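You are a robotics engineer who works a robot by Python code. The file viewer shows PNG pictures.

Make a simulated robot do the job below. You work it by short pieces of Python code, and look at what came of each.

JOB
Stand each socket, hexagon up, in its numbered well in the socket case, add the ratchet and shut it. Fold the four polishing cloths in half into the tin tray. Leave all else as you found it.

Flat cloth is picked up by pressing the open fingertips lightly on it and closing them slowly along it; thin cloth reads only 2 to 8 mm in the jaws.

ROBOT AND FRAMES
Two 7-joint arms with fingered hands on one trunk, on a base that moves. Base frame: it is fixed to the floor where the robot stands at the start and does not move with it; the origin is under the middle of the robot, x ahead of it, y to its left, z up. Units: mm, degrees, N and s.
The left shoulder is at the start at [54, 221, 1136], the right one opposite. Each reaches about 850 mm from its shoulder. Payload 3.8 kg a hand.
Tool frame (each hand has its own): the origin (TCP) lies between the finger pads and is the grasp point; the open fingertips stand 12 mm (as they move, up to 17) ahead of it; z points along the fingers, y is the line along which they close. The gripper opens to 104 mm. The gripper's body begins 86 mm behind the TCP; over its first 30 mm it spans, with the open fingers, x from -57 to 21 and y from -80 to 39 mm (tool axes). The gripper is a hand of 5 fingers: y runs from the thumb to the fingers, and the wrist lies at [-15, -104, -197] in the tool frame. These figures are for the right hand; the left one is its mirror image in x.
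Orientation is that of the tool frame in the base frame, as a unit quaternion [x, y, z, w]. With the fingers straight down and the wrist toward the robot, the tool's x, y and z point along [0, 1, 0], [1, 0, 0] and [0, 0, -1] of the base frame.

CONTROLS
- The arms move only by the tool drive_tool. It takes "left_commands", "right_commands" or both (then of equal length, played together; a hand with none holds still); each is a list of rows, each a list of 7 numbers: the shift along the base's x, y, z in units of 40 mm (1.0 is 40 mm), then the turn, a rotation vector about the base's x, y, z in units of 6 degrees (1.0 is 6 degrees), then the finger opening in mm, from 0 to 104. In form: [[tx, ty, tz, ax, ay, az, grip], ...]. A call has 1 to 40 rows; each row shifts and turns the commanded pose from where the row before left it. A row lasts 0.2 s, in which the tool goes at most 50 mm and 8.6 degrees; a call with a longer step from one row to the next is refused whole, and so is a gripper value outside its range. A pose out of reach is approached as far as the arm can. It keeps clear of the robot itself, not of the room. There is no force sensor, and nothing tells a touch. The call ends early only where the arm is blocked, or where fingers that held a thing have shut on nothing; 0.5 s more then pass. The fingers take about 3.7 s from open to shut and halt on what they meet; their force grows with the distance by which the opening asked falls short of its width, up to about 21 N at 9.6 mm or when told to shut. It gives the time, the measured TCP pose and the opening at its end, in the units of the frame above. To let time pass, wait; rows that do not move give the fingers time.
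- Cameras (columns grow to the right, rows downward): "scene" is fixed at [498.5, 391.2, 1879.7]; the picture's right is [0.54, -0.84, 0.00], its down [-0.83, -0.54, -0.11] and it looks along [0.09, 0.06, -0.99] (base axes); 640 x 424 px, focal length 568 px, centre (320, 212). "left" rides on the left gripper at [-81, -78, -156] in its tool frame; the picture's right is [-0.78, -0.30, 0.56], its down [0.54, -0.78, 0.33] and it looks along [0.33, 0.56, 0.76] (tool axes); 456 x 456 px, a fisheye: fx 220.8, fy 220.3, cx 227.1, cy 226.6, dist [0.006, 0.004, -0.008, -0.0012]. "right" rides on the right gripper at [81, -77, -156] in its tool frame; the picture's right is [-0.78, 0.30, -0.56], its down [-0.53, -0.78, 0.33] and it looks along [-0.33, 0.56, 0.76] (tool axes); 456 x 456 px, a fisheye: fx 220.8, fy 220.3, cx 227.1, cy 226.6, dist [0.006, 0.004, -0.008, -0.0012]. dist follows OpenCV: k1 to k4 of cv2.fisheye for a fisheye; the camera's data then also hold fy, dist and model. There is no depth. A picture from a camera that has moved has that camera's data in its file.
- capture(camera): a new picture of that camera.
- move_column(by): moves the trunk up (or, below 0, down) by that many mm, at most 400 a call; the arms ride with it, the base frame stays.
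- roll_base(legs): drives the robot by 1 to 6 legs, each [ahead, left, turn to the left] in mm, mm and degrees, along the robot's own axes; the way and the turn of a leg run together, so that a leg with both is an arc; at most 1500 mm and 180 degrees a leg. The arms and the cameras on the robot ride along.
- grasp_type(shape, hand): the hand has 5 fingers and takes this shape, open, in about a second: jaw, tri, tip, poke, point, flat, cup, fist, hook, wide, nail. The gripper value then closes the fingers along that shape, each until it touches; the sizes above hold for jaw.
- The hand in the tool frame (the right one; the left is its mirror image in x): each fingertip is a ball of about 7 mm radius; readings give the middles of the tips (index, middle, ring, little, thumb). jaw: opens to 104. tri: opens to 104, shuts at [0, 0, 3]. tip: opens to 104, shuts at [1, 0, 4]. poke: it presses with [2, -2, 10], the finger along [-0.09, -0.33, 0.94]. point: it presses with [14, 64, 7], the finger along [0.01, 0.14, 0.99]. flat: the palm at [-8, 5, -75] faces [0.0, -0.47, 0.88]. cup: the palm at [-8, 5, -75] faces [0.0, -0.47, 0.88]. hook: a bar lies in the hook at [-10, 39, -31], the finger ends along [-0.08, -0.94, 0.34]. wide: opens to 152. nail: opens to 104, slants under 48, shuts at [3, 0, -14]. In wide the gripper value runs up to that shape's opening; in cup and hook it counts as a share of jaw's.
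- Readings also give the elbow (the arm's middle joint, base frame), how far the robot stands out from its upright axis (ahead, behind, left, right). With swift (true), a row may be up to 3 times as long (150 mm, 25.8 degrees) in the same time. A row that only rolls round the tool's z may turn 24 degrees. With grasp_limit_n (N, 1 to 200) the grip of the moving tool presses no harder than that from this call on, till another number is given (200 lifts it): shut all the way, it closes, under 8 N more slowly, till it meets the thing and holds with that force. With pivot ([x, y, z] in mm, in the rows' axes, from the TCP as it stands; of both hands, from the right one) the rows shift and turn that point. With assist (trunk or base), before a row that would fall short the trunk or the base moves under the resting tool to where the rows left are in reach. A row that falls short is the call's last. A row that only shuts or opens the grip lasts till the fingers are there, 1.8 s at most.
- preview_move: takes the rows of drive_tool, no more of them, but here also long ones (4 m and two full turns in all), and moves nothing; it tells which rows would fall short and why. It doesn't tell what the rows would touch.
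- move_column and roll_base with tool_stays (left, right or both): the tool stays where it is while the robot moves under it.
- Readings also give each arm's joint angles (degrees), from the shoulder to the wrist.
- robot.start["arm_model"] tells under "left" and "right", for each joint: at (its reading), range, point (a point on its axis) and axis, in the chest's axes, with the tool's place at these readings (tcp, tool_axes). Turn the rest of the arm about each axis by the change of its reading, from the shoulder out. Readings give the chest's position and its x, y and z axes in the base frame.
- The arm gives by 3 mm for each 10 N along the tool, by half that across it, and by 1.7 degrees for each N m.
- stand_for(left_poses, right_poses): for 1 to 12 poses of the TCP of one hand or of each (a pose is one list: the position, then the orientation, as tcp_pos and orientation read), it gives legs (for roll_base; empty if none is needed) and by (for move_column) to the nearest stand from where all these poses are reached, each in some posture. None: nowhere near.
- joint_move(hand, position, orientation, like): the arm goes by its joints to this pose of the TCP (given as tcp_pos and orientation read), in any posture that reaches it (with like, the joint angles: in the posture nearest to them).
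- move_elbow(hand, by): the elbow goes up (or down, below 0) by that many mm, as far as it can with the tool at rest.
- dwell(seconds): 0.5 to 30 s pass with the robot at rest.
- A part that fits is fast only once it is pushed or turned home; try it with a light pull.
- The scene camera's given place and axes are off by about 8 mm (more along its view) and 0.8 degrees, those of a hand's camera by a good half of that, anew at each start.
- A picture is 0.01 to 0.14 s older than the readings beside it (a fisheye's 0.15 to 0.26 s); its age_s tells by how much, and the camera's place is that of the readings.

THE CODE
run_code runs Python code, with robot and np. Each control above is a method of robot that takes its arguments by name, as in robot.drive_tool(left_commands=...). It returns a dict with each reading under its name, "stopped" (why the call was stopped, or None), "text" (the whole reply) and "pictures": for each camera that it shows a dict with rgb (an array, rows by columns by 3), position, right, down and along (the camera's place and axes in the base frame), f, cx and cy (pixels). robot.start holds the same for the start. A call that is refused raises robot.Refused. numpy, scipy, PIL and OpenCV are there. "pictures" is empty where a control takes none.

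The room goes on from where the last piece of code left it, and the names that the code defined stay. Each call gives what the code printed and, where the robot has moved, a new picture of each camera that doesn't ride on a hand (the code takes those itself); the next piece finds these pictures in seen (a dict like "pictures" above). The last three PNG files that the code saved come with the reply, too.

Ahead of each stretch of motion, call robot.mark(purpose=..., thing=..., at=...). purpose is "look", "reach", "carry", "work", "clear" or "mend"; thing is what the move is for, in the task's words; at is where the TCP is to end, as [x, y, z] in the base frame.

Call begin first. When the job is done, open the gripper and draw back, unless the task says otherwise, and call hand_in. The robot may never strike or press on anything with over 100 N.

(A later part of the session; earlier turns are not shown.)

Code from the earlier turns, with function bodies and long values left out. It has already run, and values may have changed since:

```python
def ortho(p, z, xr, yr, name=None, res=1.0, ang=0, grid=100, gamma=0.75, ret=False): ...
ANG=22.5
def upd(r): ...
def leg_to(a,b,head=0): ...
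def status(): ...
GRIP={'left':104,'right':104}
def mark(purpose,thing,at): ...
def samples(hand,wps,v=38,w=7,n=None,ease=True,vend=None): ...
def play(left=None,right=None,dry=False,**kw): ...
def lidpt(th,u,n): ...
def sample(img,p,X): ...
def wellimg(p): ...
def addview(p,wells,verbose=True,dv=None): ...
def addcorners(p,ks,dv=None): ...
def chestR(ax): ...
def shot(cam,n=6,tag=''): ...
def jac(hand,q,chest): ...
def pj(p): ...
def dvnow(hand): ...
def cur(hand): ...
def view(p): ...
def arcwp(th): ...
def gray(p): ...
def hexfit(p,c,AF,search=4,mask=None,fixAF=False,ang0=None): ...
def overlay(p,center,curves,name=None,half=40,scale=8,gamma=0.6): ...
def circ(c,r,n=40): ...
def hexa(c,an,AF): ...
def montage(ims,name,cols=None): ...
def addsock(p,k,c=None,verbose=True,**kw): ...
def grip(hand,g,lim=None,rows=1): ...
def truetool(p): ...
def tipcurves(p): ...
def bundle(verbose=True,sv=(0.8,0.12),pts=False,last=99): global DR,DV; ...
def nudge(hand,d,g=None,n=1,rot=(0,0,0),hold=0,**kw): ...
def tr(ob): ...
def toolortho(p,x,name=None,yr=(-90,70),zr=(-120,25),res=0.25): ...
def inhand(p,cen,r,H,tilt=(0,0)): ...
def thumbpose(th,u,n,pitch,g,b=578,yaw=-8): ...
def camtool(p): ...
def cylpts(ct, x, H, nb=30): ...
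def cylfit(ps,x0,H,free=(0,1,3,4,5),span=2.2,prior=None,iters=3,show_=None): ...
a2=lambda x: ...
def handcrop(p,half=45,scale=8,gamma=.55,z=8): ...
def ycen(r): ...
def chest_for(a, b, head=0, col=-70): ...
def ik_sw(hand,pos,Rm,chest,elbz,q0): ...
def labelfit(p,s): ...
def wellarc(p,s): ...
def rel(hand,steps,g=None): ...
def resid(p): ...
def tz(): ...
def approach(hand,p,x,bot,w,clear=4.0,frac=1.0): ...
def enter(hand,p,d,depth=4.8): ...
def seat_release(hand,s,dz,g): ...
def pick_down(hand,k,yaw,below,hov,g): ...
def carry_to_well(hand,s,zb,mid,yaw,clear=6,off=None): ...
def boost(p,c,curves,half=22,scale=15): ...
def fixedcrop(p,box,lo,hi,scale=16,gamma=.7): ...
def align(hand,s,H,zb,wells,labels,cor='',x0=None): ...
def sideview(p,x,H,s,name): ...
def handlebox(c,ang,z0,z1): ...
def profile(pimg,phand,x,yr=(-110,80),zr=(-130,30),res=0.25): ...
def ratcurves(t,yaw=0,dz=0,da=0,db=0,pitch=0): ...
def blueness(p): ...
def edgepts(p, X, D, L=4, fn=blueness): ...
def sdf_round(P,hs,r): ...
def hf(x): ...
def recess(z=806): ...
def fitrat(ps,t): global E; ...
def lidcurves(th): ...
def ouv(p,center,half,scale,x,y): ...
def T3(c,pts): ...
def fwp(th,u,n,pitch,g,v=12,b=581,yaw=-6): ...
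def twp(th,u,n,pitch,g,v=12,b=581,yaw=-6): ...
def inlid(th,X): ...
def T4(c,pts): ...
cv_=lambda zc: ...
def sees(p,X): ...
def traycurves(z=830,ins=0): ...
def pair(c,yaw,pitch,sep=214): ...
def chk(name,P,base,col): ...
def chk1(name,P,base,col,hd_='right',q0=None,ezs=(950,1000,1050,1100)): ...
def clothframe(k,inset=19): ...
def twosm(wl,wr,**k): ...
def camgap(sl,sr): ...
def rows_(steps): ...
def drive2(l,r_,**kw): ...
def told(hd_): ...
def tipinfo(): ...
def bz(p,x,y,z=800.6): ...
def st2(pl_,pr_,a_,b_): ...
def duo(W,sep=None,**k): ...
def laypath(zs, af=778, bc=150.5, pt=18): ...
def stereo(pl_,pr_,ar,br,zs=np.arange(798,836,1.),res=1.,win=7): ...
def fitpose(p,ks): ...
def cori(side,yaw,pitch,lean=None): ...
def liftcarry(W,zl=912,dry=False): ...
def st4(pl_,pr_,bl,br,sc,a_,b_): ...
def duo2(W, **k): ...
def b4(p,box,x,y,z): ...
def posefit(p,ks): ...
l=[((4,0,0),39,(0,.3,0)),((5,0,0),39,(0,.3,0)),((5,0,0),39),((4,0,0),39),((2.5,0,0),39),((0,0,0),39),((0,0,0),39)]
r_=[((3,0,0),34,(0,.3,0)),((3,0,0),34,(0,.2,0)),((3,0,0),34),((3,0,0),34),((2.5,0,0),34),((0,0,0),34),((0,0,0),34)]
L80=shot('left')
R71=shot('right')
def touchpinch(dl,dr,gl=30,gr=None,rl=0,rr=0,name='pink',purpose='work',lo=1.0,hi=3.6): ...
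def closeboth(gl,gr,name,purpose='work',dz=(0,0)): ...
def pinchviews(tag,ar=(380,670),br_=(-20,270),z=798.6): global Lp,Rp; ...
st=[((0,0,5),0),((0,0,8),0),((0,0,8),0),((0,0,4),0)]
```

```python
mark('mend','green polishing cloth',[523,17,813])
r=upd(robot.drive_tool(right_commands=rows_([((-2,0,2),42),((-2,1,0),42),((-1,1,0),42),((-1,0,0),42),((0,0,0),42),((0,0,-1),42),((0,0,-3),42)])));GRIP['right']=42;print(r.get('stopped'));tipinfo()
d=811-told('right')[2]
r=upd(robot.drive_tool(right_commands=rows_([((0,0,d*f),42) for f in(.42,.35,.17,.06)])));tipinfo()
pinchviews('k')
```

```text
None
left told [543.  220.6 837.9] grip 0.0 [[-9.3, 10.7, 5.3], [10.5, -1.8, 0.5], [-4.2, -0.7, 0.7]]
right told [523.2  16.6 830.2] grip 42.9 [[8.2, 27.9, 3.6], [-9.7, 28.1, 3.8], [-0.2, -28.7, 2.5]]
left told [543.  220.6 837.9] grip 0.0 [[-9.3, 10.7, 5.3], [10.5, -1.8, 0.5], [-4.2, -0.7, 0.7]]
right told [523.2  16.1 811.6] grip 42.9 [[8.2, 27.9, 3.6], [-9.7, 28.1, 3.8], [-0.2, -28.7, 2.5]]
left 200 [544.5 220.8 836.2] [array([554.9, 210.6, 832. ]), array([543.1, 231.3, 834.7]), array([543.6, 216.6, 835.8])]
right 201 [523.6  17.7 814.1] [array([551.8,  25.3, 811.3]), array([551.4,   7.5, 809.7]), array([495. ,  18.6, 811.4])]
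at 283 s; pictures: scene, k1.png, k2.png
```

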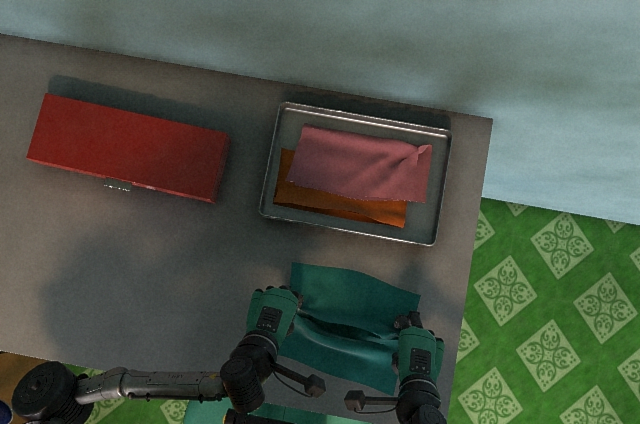

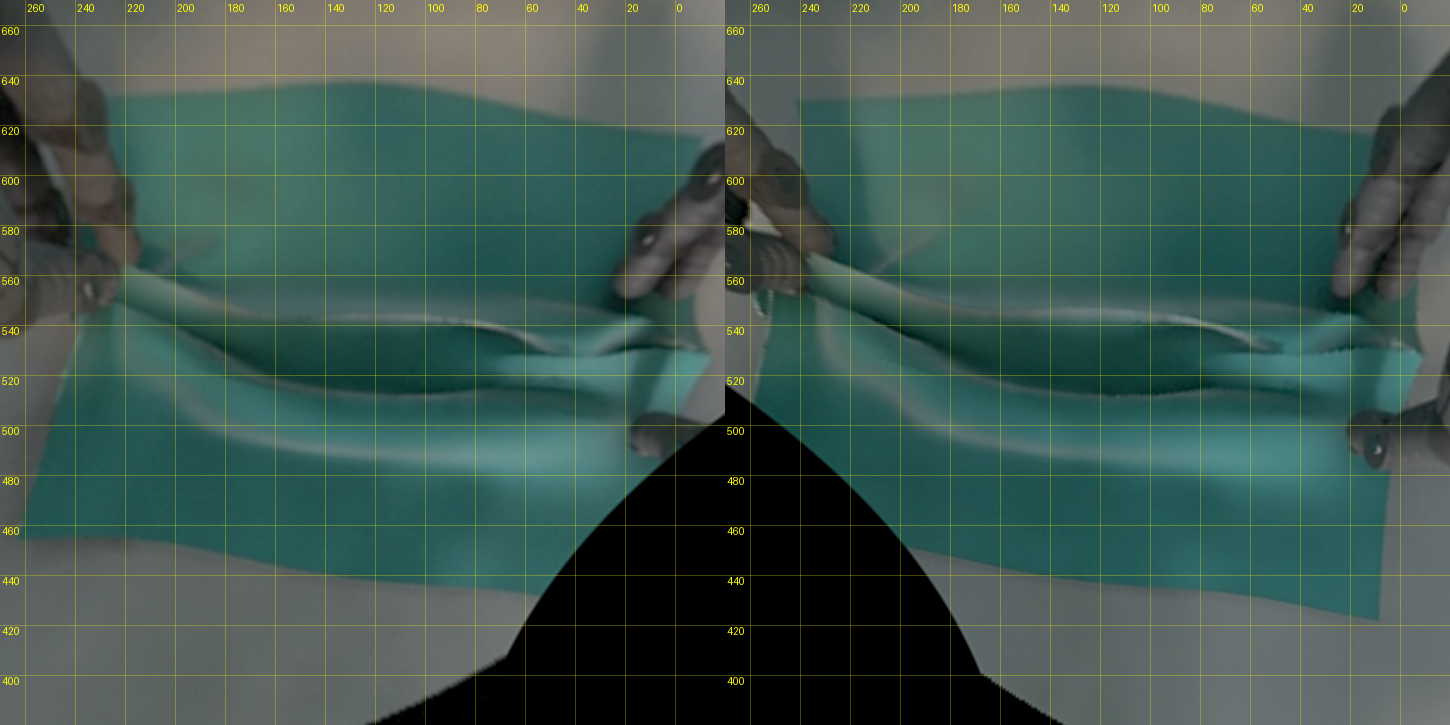

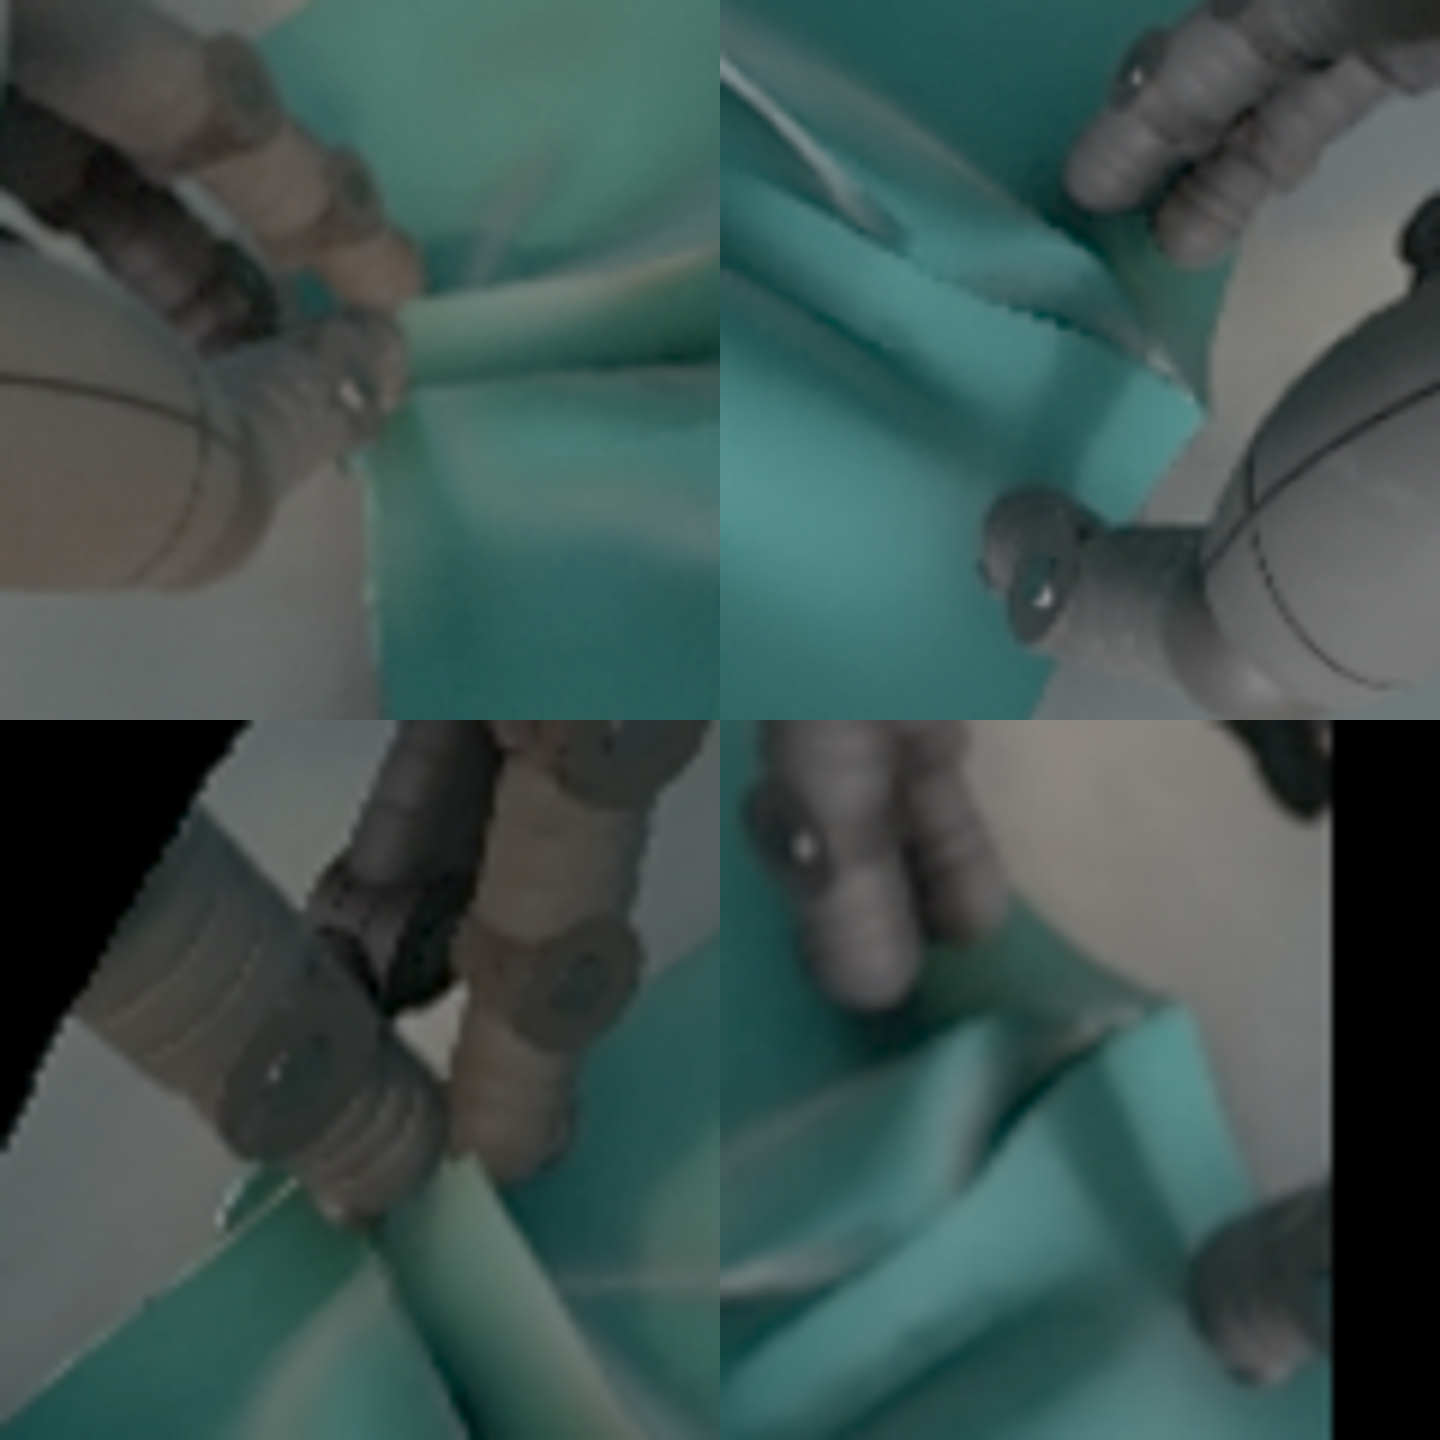

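```python
import inspect
status()
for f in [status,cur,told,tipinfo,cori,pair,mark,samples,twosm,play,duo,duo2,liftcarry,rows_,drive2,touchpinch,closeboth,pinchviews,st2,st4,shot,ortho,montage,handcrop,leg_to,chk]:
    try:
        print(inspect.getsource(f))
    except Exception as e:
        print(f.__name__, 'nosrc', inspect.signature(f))
```

```text
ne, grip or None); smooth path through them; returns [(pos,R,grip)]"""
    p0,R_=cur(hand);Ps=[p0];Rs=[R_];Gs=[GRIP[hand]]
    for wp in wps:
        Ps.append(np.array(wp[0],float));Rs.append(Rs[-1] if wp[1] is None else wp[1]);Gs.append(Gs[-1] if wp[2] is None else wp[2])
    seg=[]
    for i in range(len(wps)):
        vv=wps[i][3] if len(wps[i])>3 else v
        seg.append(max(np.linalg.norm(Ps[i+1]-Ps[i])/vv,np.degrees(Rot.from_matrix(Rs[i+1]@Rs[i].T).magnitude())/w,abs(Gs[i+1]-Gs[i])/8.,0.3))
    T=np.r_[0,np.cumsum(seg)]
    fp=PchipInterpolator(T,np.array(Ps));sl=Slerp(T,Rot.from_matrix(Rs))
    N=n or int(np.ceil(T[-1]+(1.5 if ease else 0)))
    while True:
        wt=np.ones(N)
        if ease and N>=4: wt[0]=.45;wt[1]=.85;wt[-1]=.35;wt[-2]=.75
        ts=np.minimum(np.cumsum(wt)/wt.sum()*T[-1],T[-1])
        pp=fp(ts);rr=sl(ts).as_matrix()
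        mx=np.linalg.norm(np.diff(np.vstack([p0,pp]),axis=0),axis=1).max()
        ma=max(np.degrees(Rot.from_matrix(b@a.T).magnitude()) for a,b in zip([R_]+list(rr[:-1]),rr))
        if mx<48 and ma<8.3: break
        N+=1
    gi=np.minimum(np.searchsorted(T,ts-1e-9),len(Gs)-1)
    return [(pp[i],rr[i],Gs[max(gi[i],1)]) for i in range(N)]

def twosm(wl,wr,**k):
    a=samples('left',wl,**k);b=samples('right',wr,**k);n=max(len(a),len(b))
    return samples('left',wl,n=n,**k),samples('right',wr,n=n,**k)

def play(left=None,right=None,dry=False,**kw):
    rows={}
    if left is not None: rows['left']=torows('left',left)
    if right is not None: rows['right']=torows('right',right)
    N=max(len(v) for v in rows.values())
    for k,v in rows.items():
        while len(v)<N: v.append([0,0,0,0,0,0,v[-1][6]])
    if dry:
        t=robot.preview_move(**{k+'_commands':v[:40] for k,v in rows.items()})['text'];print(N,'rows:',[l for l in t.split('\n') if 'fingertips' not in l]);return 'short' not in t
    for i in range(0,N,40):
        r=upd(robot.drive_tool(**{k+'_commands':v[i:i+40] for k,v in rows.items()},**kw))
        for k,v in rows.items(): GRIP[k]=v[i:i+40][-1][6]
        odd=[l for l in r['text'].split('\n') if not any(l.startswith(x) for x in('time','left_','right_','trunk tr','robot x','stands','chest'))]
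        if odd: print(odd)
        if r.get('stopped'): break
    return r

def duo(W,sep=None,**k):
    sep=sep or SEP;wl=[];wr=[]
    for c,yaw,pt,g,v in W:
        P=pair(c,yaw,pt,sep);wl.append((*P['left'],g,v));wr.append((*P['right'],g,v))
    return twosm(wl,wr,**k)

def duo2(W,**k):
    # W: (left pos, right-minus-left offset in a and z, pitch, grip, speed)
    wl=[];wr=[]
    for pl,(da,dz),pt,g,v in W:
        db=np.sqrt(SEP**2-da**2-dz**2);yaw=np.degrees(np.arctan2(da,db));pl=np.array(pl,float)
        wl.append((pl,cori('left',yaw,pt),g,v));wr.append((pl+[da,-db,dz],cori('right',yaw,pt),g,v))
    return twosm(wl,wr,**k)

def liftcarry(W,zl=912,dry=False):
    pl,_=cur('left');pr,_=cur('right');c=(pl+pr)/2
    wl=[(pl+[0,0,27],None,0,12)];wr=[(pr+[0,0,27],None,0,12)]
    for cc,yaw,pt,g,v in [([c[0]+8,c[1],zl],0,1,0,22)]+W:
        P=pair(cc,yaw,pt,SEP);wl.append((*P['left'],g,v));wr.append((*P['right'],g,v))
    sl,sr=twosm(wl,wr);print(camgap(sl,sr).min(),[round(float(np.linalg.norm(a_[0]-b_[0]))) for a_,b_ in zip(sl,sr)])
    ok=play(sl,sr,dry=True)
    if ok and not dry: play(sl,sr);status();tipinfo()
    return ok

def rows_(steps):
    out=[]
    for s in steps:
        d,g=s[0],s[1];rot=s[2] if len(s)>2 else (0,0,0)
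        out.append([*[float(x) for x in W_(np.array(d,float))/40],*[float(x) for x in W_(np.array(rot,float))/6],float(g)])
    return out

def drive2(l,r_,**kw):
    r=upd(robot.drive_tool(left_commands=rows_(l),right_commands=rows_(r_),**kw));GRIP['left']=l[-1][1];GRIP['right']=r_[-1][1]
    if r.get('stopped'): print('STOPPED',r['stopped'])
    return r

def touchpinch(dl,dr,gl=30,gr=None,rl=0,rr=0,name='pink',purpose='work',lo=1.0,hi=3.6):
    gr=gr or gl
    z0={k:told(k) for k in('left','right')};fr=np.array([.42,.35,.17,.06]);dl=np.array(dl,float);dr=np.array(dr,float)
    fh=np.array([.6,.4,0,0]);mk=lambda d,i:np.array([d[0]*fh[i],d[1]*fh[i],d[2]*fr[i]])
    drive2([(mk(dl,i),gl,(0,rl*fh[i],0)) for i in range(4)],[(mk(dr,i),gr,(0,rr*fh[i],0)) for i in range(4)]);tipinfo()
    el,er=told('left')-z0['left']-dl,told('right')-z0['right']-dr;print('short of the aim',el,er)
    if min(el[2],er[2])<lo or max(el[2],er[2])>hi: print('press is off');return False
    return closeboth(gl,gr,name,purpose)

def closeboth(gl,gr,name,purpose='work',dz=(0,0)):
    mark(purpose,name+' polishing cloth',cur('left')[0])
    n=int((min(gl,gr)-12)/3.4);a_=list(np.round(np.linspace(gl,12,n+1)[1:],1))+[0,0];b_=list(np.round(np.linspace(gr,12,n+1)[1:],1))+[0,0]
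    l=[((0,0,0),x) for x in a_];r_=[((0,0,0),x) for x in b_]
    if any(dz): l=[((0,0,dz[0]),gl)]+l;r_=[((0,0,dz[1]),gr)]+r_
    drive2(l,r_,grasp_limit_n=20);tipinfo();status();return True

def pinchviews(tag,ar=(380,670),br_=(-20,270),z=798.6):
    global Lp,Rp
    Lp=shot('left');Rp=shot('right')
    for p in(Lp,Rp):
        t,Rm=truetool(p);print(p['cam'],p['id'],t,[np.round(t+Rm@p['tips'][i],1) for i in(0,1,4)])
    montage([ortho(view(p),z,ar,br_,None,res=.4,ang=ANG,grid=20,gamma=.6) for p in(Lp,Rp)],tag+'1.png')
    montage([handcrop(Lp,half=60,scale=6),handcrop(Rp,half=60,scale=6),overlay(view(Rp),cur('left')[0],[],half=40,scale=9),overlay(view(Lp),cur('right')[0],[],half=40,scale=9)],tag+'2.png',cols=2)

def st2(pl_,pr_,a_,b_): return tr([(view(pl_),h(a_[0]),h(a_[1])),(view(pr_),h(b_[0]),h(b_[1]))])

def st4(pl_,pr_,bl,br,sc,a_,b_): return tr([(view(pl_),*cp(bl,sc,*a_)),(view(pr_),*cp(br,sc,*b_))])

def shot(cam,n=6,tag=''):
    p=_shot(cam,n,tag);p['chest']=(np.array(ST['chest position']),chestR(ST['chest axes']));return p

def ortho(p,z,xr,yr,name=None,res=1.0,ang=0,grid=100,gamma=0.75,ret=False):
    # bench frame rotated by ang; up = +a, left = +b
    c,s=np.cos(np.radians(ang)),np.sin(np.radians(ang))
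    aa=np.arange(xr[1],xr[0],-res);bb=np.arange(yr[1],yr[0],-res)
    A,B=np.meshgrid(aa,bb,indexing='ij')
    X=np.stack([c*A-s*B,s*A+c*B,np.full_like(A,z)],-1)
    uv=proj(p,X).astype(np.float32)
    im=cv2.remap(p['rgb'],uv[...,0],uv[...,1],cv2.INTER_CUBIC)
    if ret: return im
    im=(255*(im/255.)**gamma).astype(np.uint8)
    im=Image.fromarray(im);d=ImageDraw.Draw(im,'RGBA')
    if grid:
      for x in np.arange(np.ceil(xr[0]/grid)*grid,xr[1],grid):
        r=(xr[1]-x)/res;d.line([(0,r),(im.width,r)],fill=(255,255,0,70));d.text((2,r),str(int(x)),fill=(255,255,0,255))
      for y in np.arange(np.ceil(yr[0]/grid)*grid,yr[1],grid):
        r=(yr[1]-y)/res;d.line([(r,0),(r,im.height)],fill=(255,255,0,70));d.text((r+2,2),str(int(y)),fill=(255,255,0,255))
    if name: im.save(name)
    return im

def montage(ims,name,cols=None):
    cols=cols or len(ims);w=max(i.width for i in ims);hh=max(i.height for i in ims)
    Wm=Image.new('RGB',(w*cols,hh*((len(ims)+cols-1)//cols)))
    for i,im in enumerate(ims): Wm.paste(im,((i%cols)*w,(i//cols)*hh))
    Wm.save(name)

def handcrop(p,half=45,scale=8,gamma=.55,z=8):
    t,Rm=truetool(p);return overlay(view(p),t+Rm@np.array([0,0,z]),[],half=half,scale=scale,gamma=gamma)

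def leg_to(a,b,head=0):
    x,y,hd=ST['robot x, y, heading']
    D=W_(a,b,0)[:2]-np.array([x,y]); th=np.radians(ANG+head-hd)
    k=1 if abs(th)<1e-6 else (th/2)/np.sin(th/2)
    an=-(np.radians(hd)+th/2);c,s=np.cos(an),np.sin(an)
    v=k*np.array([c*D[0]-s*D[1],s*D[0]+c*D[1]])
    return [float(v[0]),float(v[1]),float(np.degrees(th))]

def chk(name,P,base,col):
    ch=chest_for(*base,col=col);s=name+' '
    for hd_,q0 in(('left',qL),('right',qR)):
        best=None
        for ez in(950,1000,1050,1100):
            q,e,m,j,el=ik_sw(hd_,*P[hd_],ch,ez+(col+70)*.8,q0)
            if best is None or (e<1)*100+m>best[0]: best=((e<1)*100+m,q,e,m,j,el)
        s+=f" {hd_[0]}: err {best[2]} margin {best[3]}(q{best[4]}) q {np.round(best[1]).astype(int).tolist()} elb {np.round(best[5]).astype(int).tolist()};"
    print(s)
at 283 s; pictures: none, as the robot has not moved
```

```python
status();tipinfo()
print(GRIP,cur('left')[0],cur('right')[0])
pinchviews('c2a_')
S=shot('scene')
ortho(view(S),801,(340,960),(-100,700),'c2a_s.png',res=.8,ang=ANG,grid=50)
```

```text
t 282.6 base [102.1 216.9] 0.1 chest [ 117.2  218.1 1141.8] bow 8.8
left [543.  220.6 837.9] yaw/pitch/roll [-2.7  1.1 -5.4] grip 0.0 tri q [ 49.   29.4 -62.9 123.   17.3 -91.5  68.9] elb [339.2 559.8 940.2]
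right [523.2  16.1 811.6] yaw/pitch/roll [-1.8  0.3  4.1] grip 42.9 tri q [  64.9   75.7  -82.2  135.7 -149.9   62.1 -102.4] elb [ 243.1 -278.1 1082.9]
left told [543.  220.6 837.9] grip 0.0 [[-9.3, 10.7, 5.3], [10.5, -1.8, 0.5], [-4.2, -0.7, 0.7]]
right told [523.2  16.1 811.6] grip 42.9 [[8.2, 27.9, 3.6], [-9.7, 28.1, 3.8], [-0.2, -28.7, 2.5]]
{'left': 0, 'right': 42} [544.5 220.8 836.2] [523.6  17.7 814.1]
left 202 [544.5 220.8 836.2] [array([554.9, 210.6, 832. ]), array([543.1, 231.3, 834.7]), array([543.6, 216.6, 835.8])]
right 203 [523.6  17.7 814.1] [array([551.8,  25.3, 811.3]), array([551.4,   7.5, 809.7]), array([495. ,  18.6, 811.4])]
at 283 s; pictures: c2a_1.png, c2a_2.png, c2a_s.png
```

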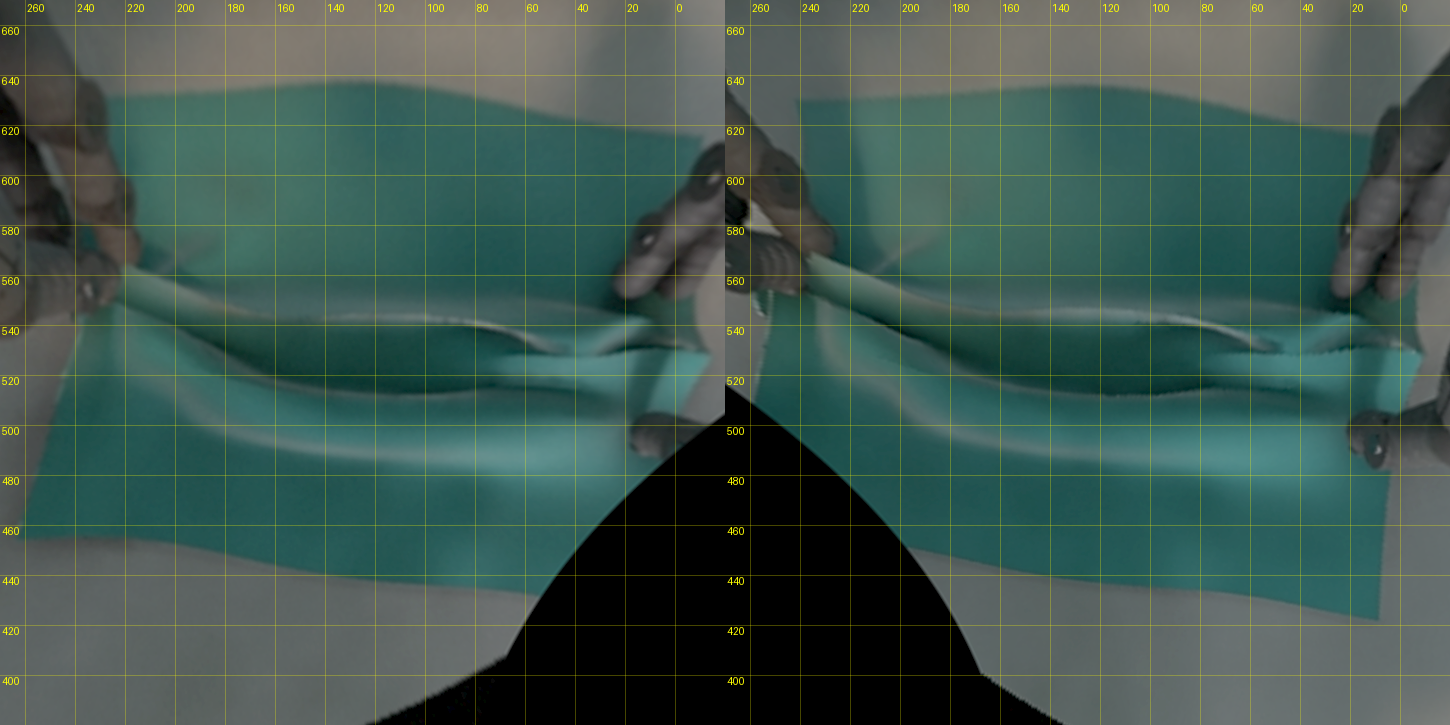

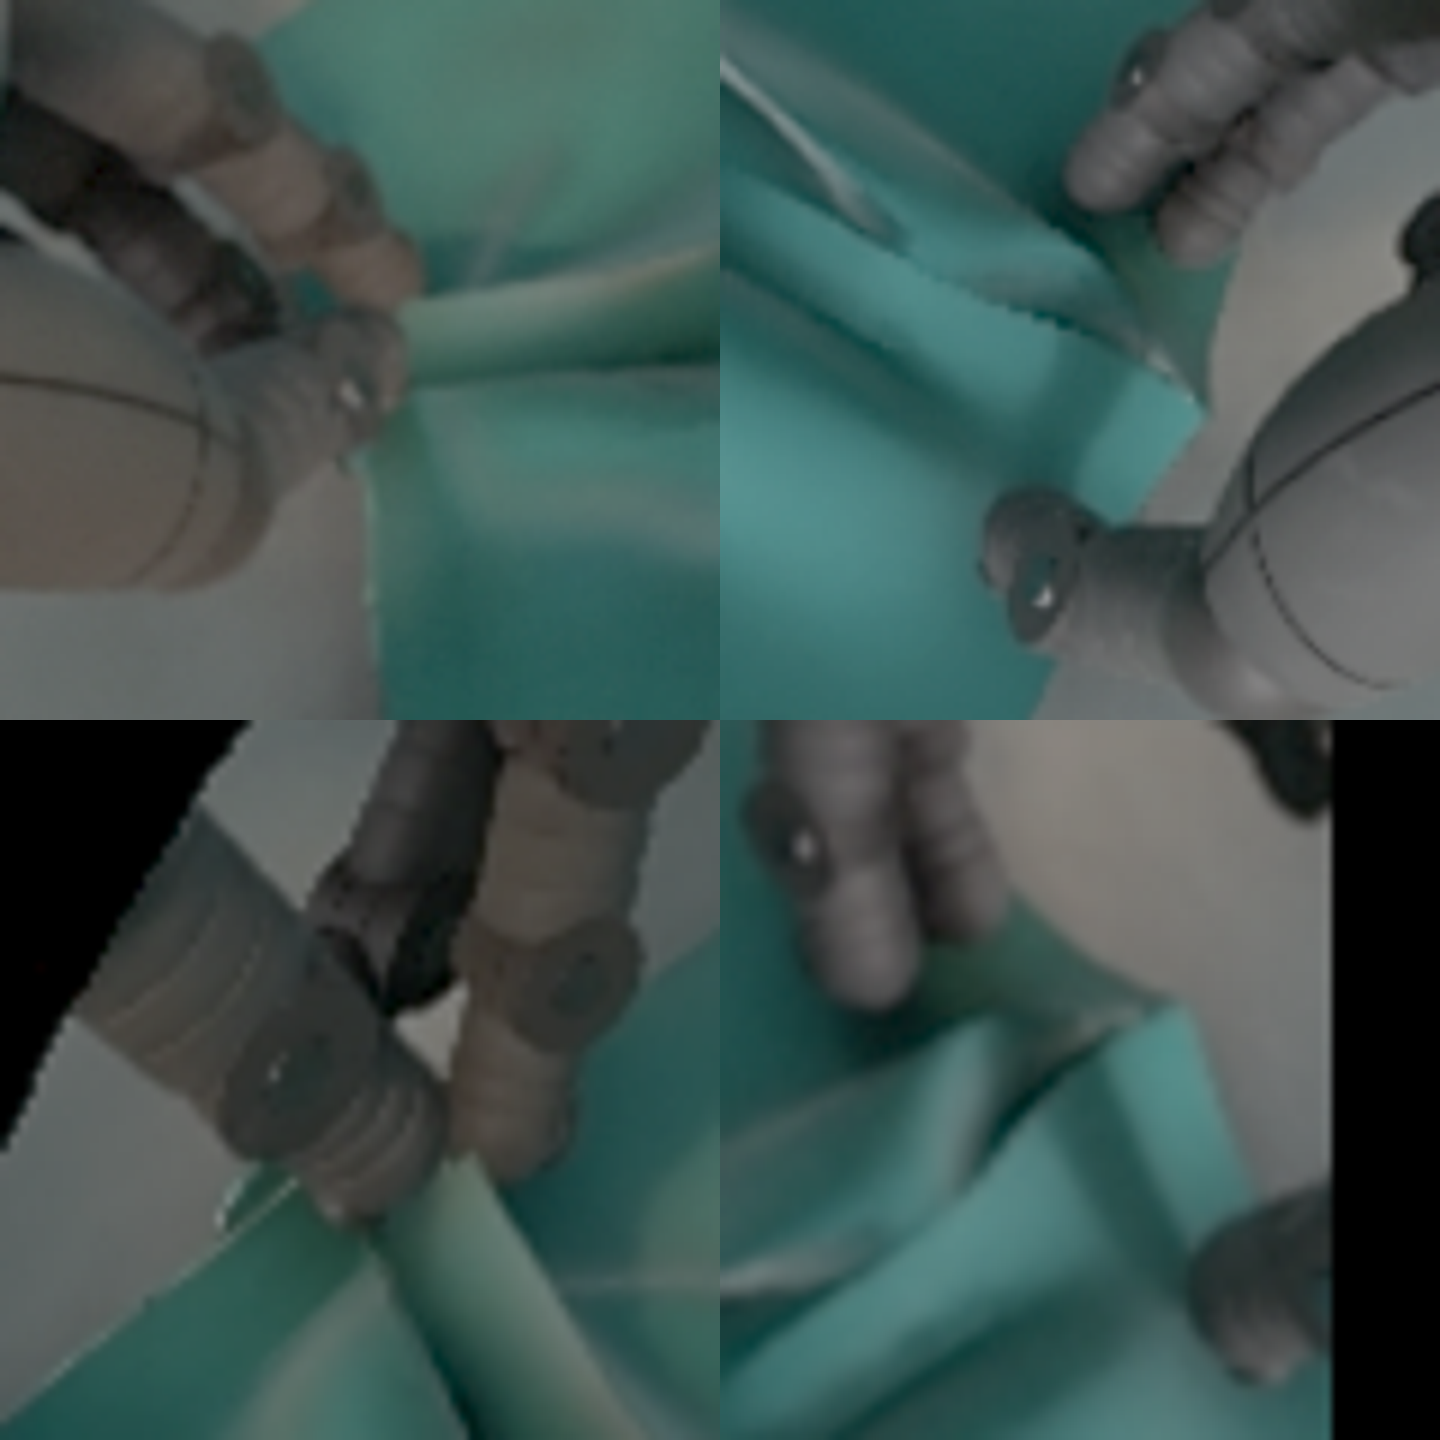

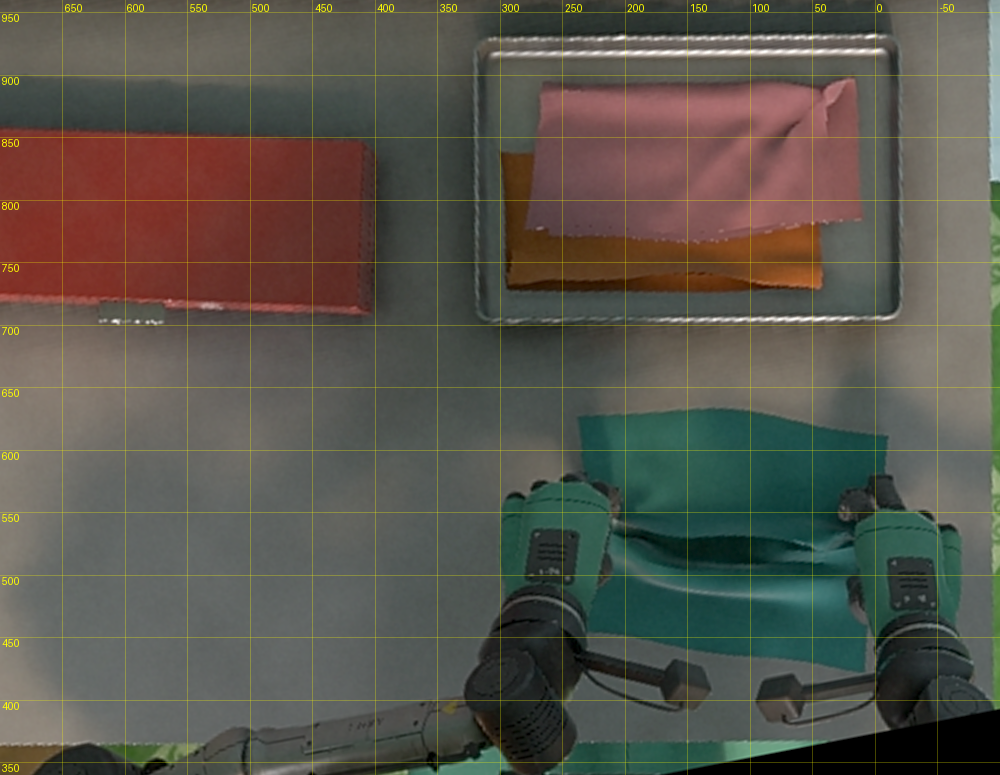

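```python
mark('mend','green polishing cloth',cur('right')[0])
gs=list(np.round(np.linspace(42,12,9)[1:],1))+[0,0]
r=upd(robot.drive_tool(right_commands=rows_([((0,0,-1.0 if i==0 else 0),g) for i,g in enumerate(gs)]),grasp_limit_n=12));GRIP['right']=0
print(r.get('stopped'));tipinfo();status()
pinchviews('c2b_')
```

```text
None
left told [543.  220.6 837.9] grip 0.0 [[-9.3, 10.7, 5.3], [10.5, -1.8, 0.5], [-4.2, -0.7, 0.7]]
right told [523.5  16.2 810.7] grip 10.8 [[8.6, 12.5, 4.6], [-9.0, 10.9, 3.1], [1.1, -6.1, 1.1]]
t 285.3 base [102.1 216.9] 0.1 chest [ 117.1  218.1 1141.8] bow 8.8
left [543.  220.6 837.9] yaw/pitch/roll [-2.7  1.1 -5.4] grip 0.0 tri q [ 48.9  29.4 -62.9 123.   17.3 -91.5  68.9] elb [339.2 559.8 940.2]
right [523.5  16.2 810.7] yaw/pitch/roll [-1.8  0.3  4.1] grip 10.8 tri q [  64.8   75.6  -82.3  135.6 -150.1   61.9 -102.3] elb [ 243.1 -278.1 1082.9]
left 205 [544.4 220.8 836.2] [array([554.9, 210.6, 832. ]), array([543.1, 231.3, 834.7]), array([543.6, 216.6, 835.8])]
right 206 [523.9  17.8 813.2] [array([536.7,  26.4, 809.4]), array([534.5,   8.8, 809.5]), array([517.8,  19.2, 812.2])]
at 285 s; pictures: scene, c2b_1.png, c2b_2.png
```

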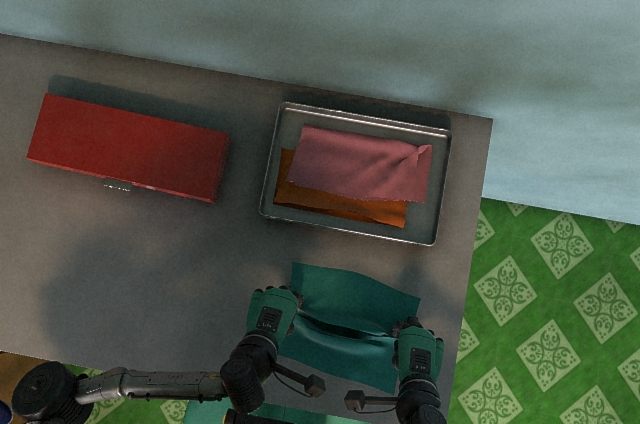

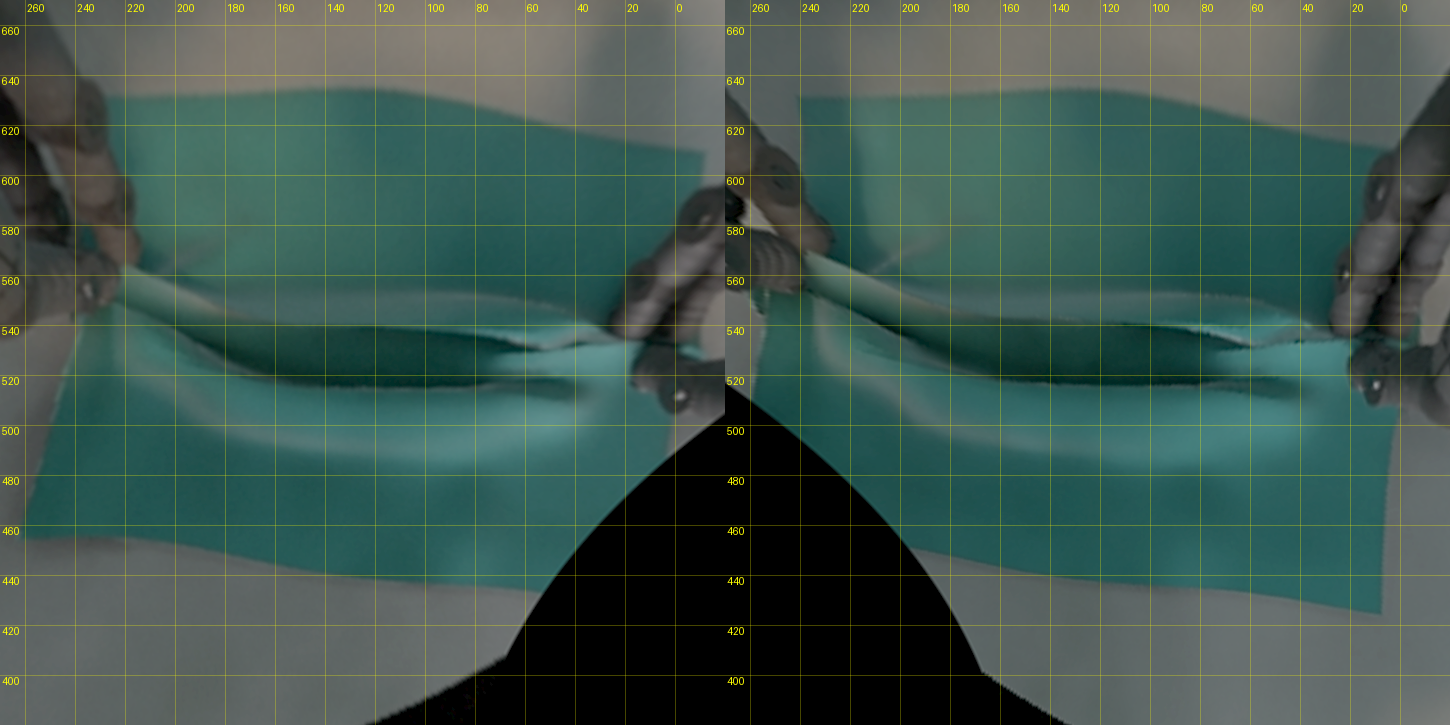

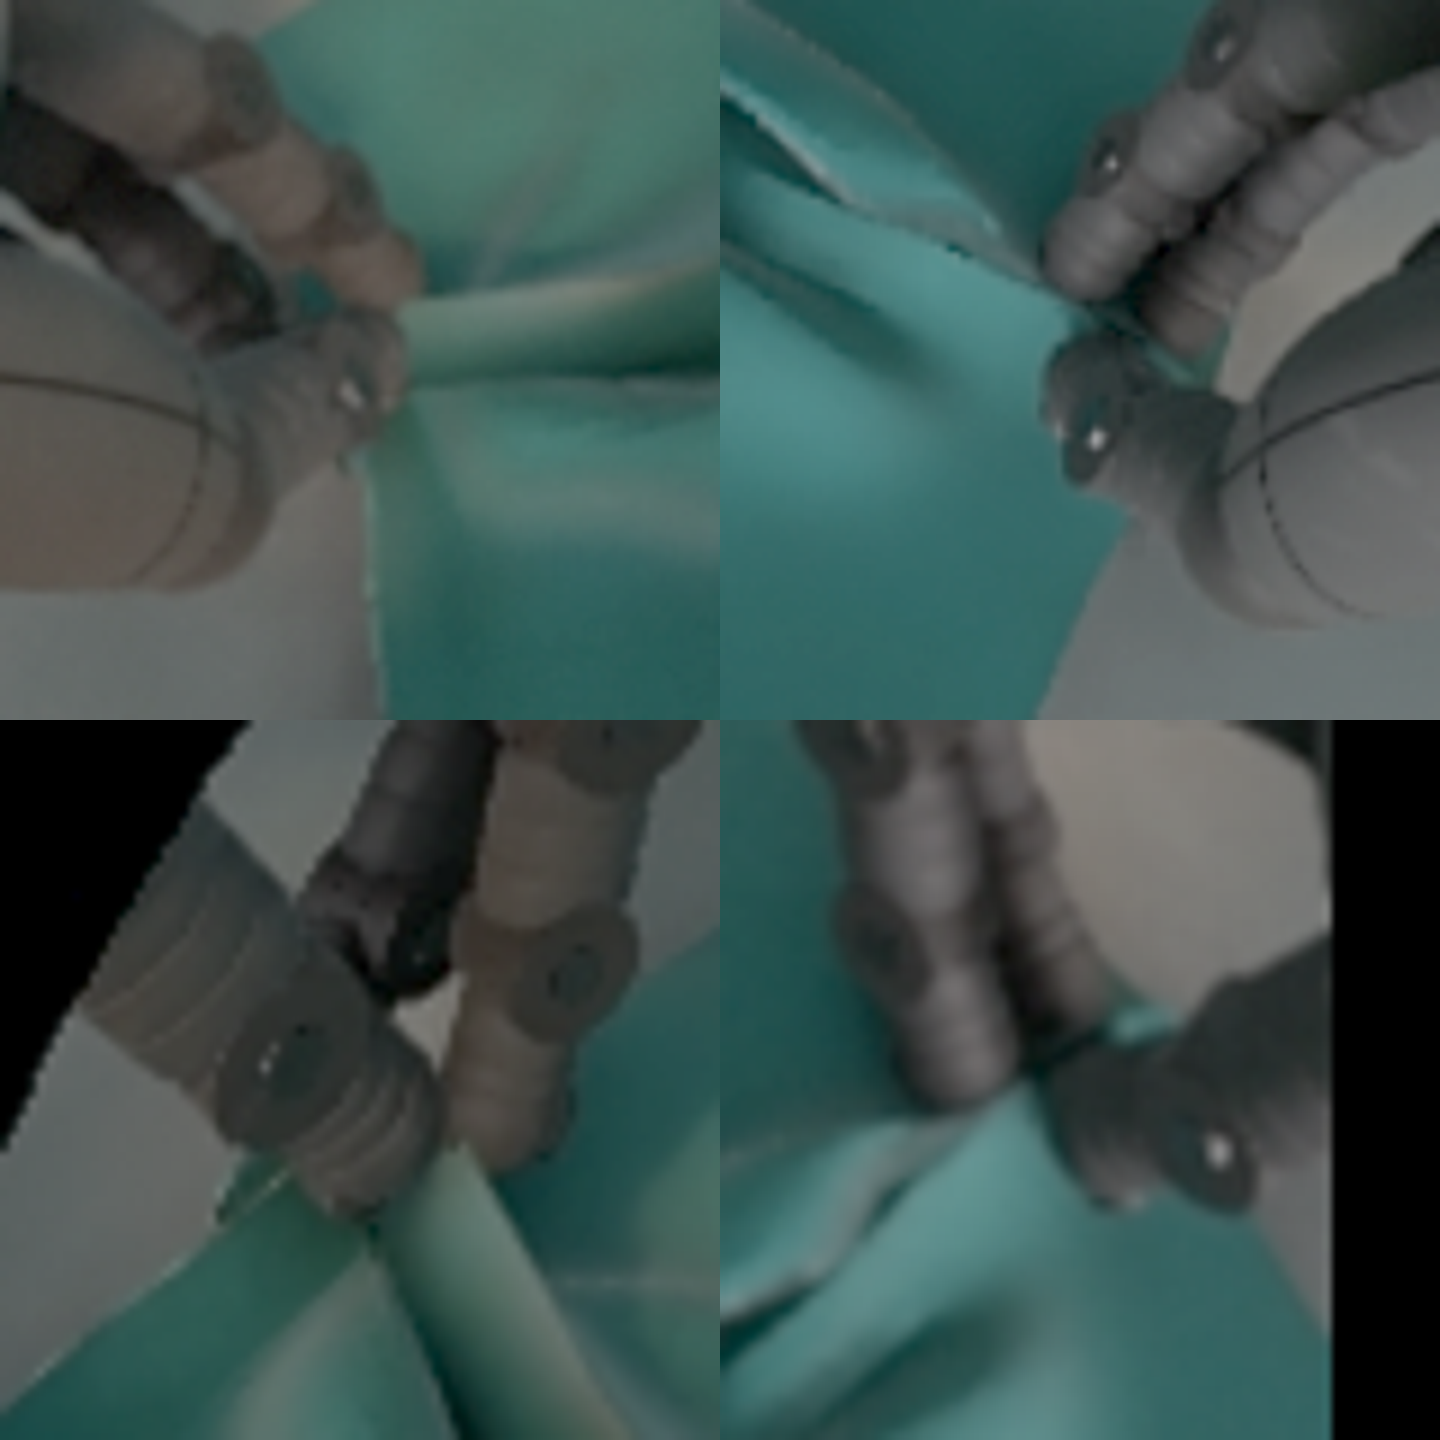

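```python
pl,_=cur('left');pr,_=cur('right')
print(pl,pr,np.linalg.norm(pl-pr))
zl=868
wl=[(pl+[0,0,2],None,0,2),([pl[0]-2,pl[1],zl],None,0,12)]
wr=[(pr+[3,0,24],None,0,12),([pr[0]+12,pr[1]-1,zl],None,0,12)]
mark('carry','green polishing cloth',wr[-1][0])
sl,sr=twosm(wl,wr);print(camgap(sl,sr),[round(float(np.linalg.norm(a_[0]-b_[0]))) for a_,b_ in zip(sl,sr)])
if play(sl,sr,dry=True):
    play(sl,sr);status();tipinfo()
    pinchviews('c2c_')
```

```text
[544.4 220.8 836.2] [523.9  17.8 813.2] 205.29077847146246
[70. 68. 67. 67. 67. 67. 67.] [205, 204, 204, 204, 204, 204, 204]
7 rows: ['every row is in reach']
["left joints allow a turn about the tool's z of: [240.0, -90.0]", "right joints allow a turn about the tool's z of: [310.0, -40.0]"]
t 287.0 base [102.1 216.9] 0.1 chest [ 117.1  218.  1141.8] bow 8.8
left [541.3 220.2 870.1] yaw/pitch/roll [-2.7  1.1 -5.4] grip 0.0 tri q [ 51.2  28.1 -60.3 125.1  20.2 -96.2  67.9] elb [348.9 554.8 947. ]
right [534.4  15.2 865.1] yaw/pitch/roll [-1.8  0.3  4.1] grip 5.9 tri q [  70.4   76.8  -76.7  137.5 -138.7   66.5 -107.5] elb [ 243.1 -280.3 1097.1]
left told [541.3 220.2 870.1] grip 0.0 [[-10.7, 9.4, 4.5], [10.5, -1.8, 0.5], [-4.2, -0.7, 0.7]]
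right told [534.4  15.2 865.1] grip 5.9 [[8.6, 10.2, 4.4], [-7.5, 10.4, 4.2], [0.4, -5.5, 2.0]]
left 207 [542.9 220.3 868.5] [array([551.9, 208.9, 865.2]), array([541.5, 230.8, 867. ]), array([542. , 216.1, 868.1])]
right 208 [534.4  16.9 867.6] [array([544.9,  25.5, 863.9]), array([544.6,   9.4, 862.9]), array([529. ,  17.6, 865.6])]
at 287 s; pictures: scene, c2c_1.png, c2c_2.png
```

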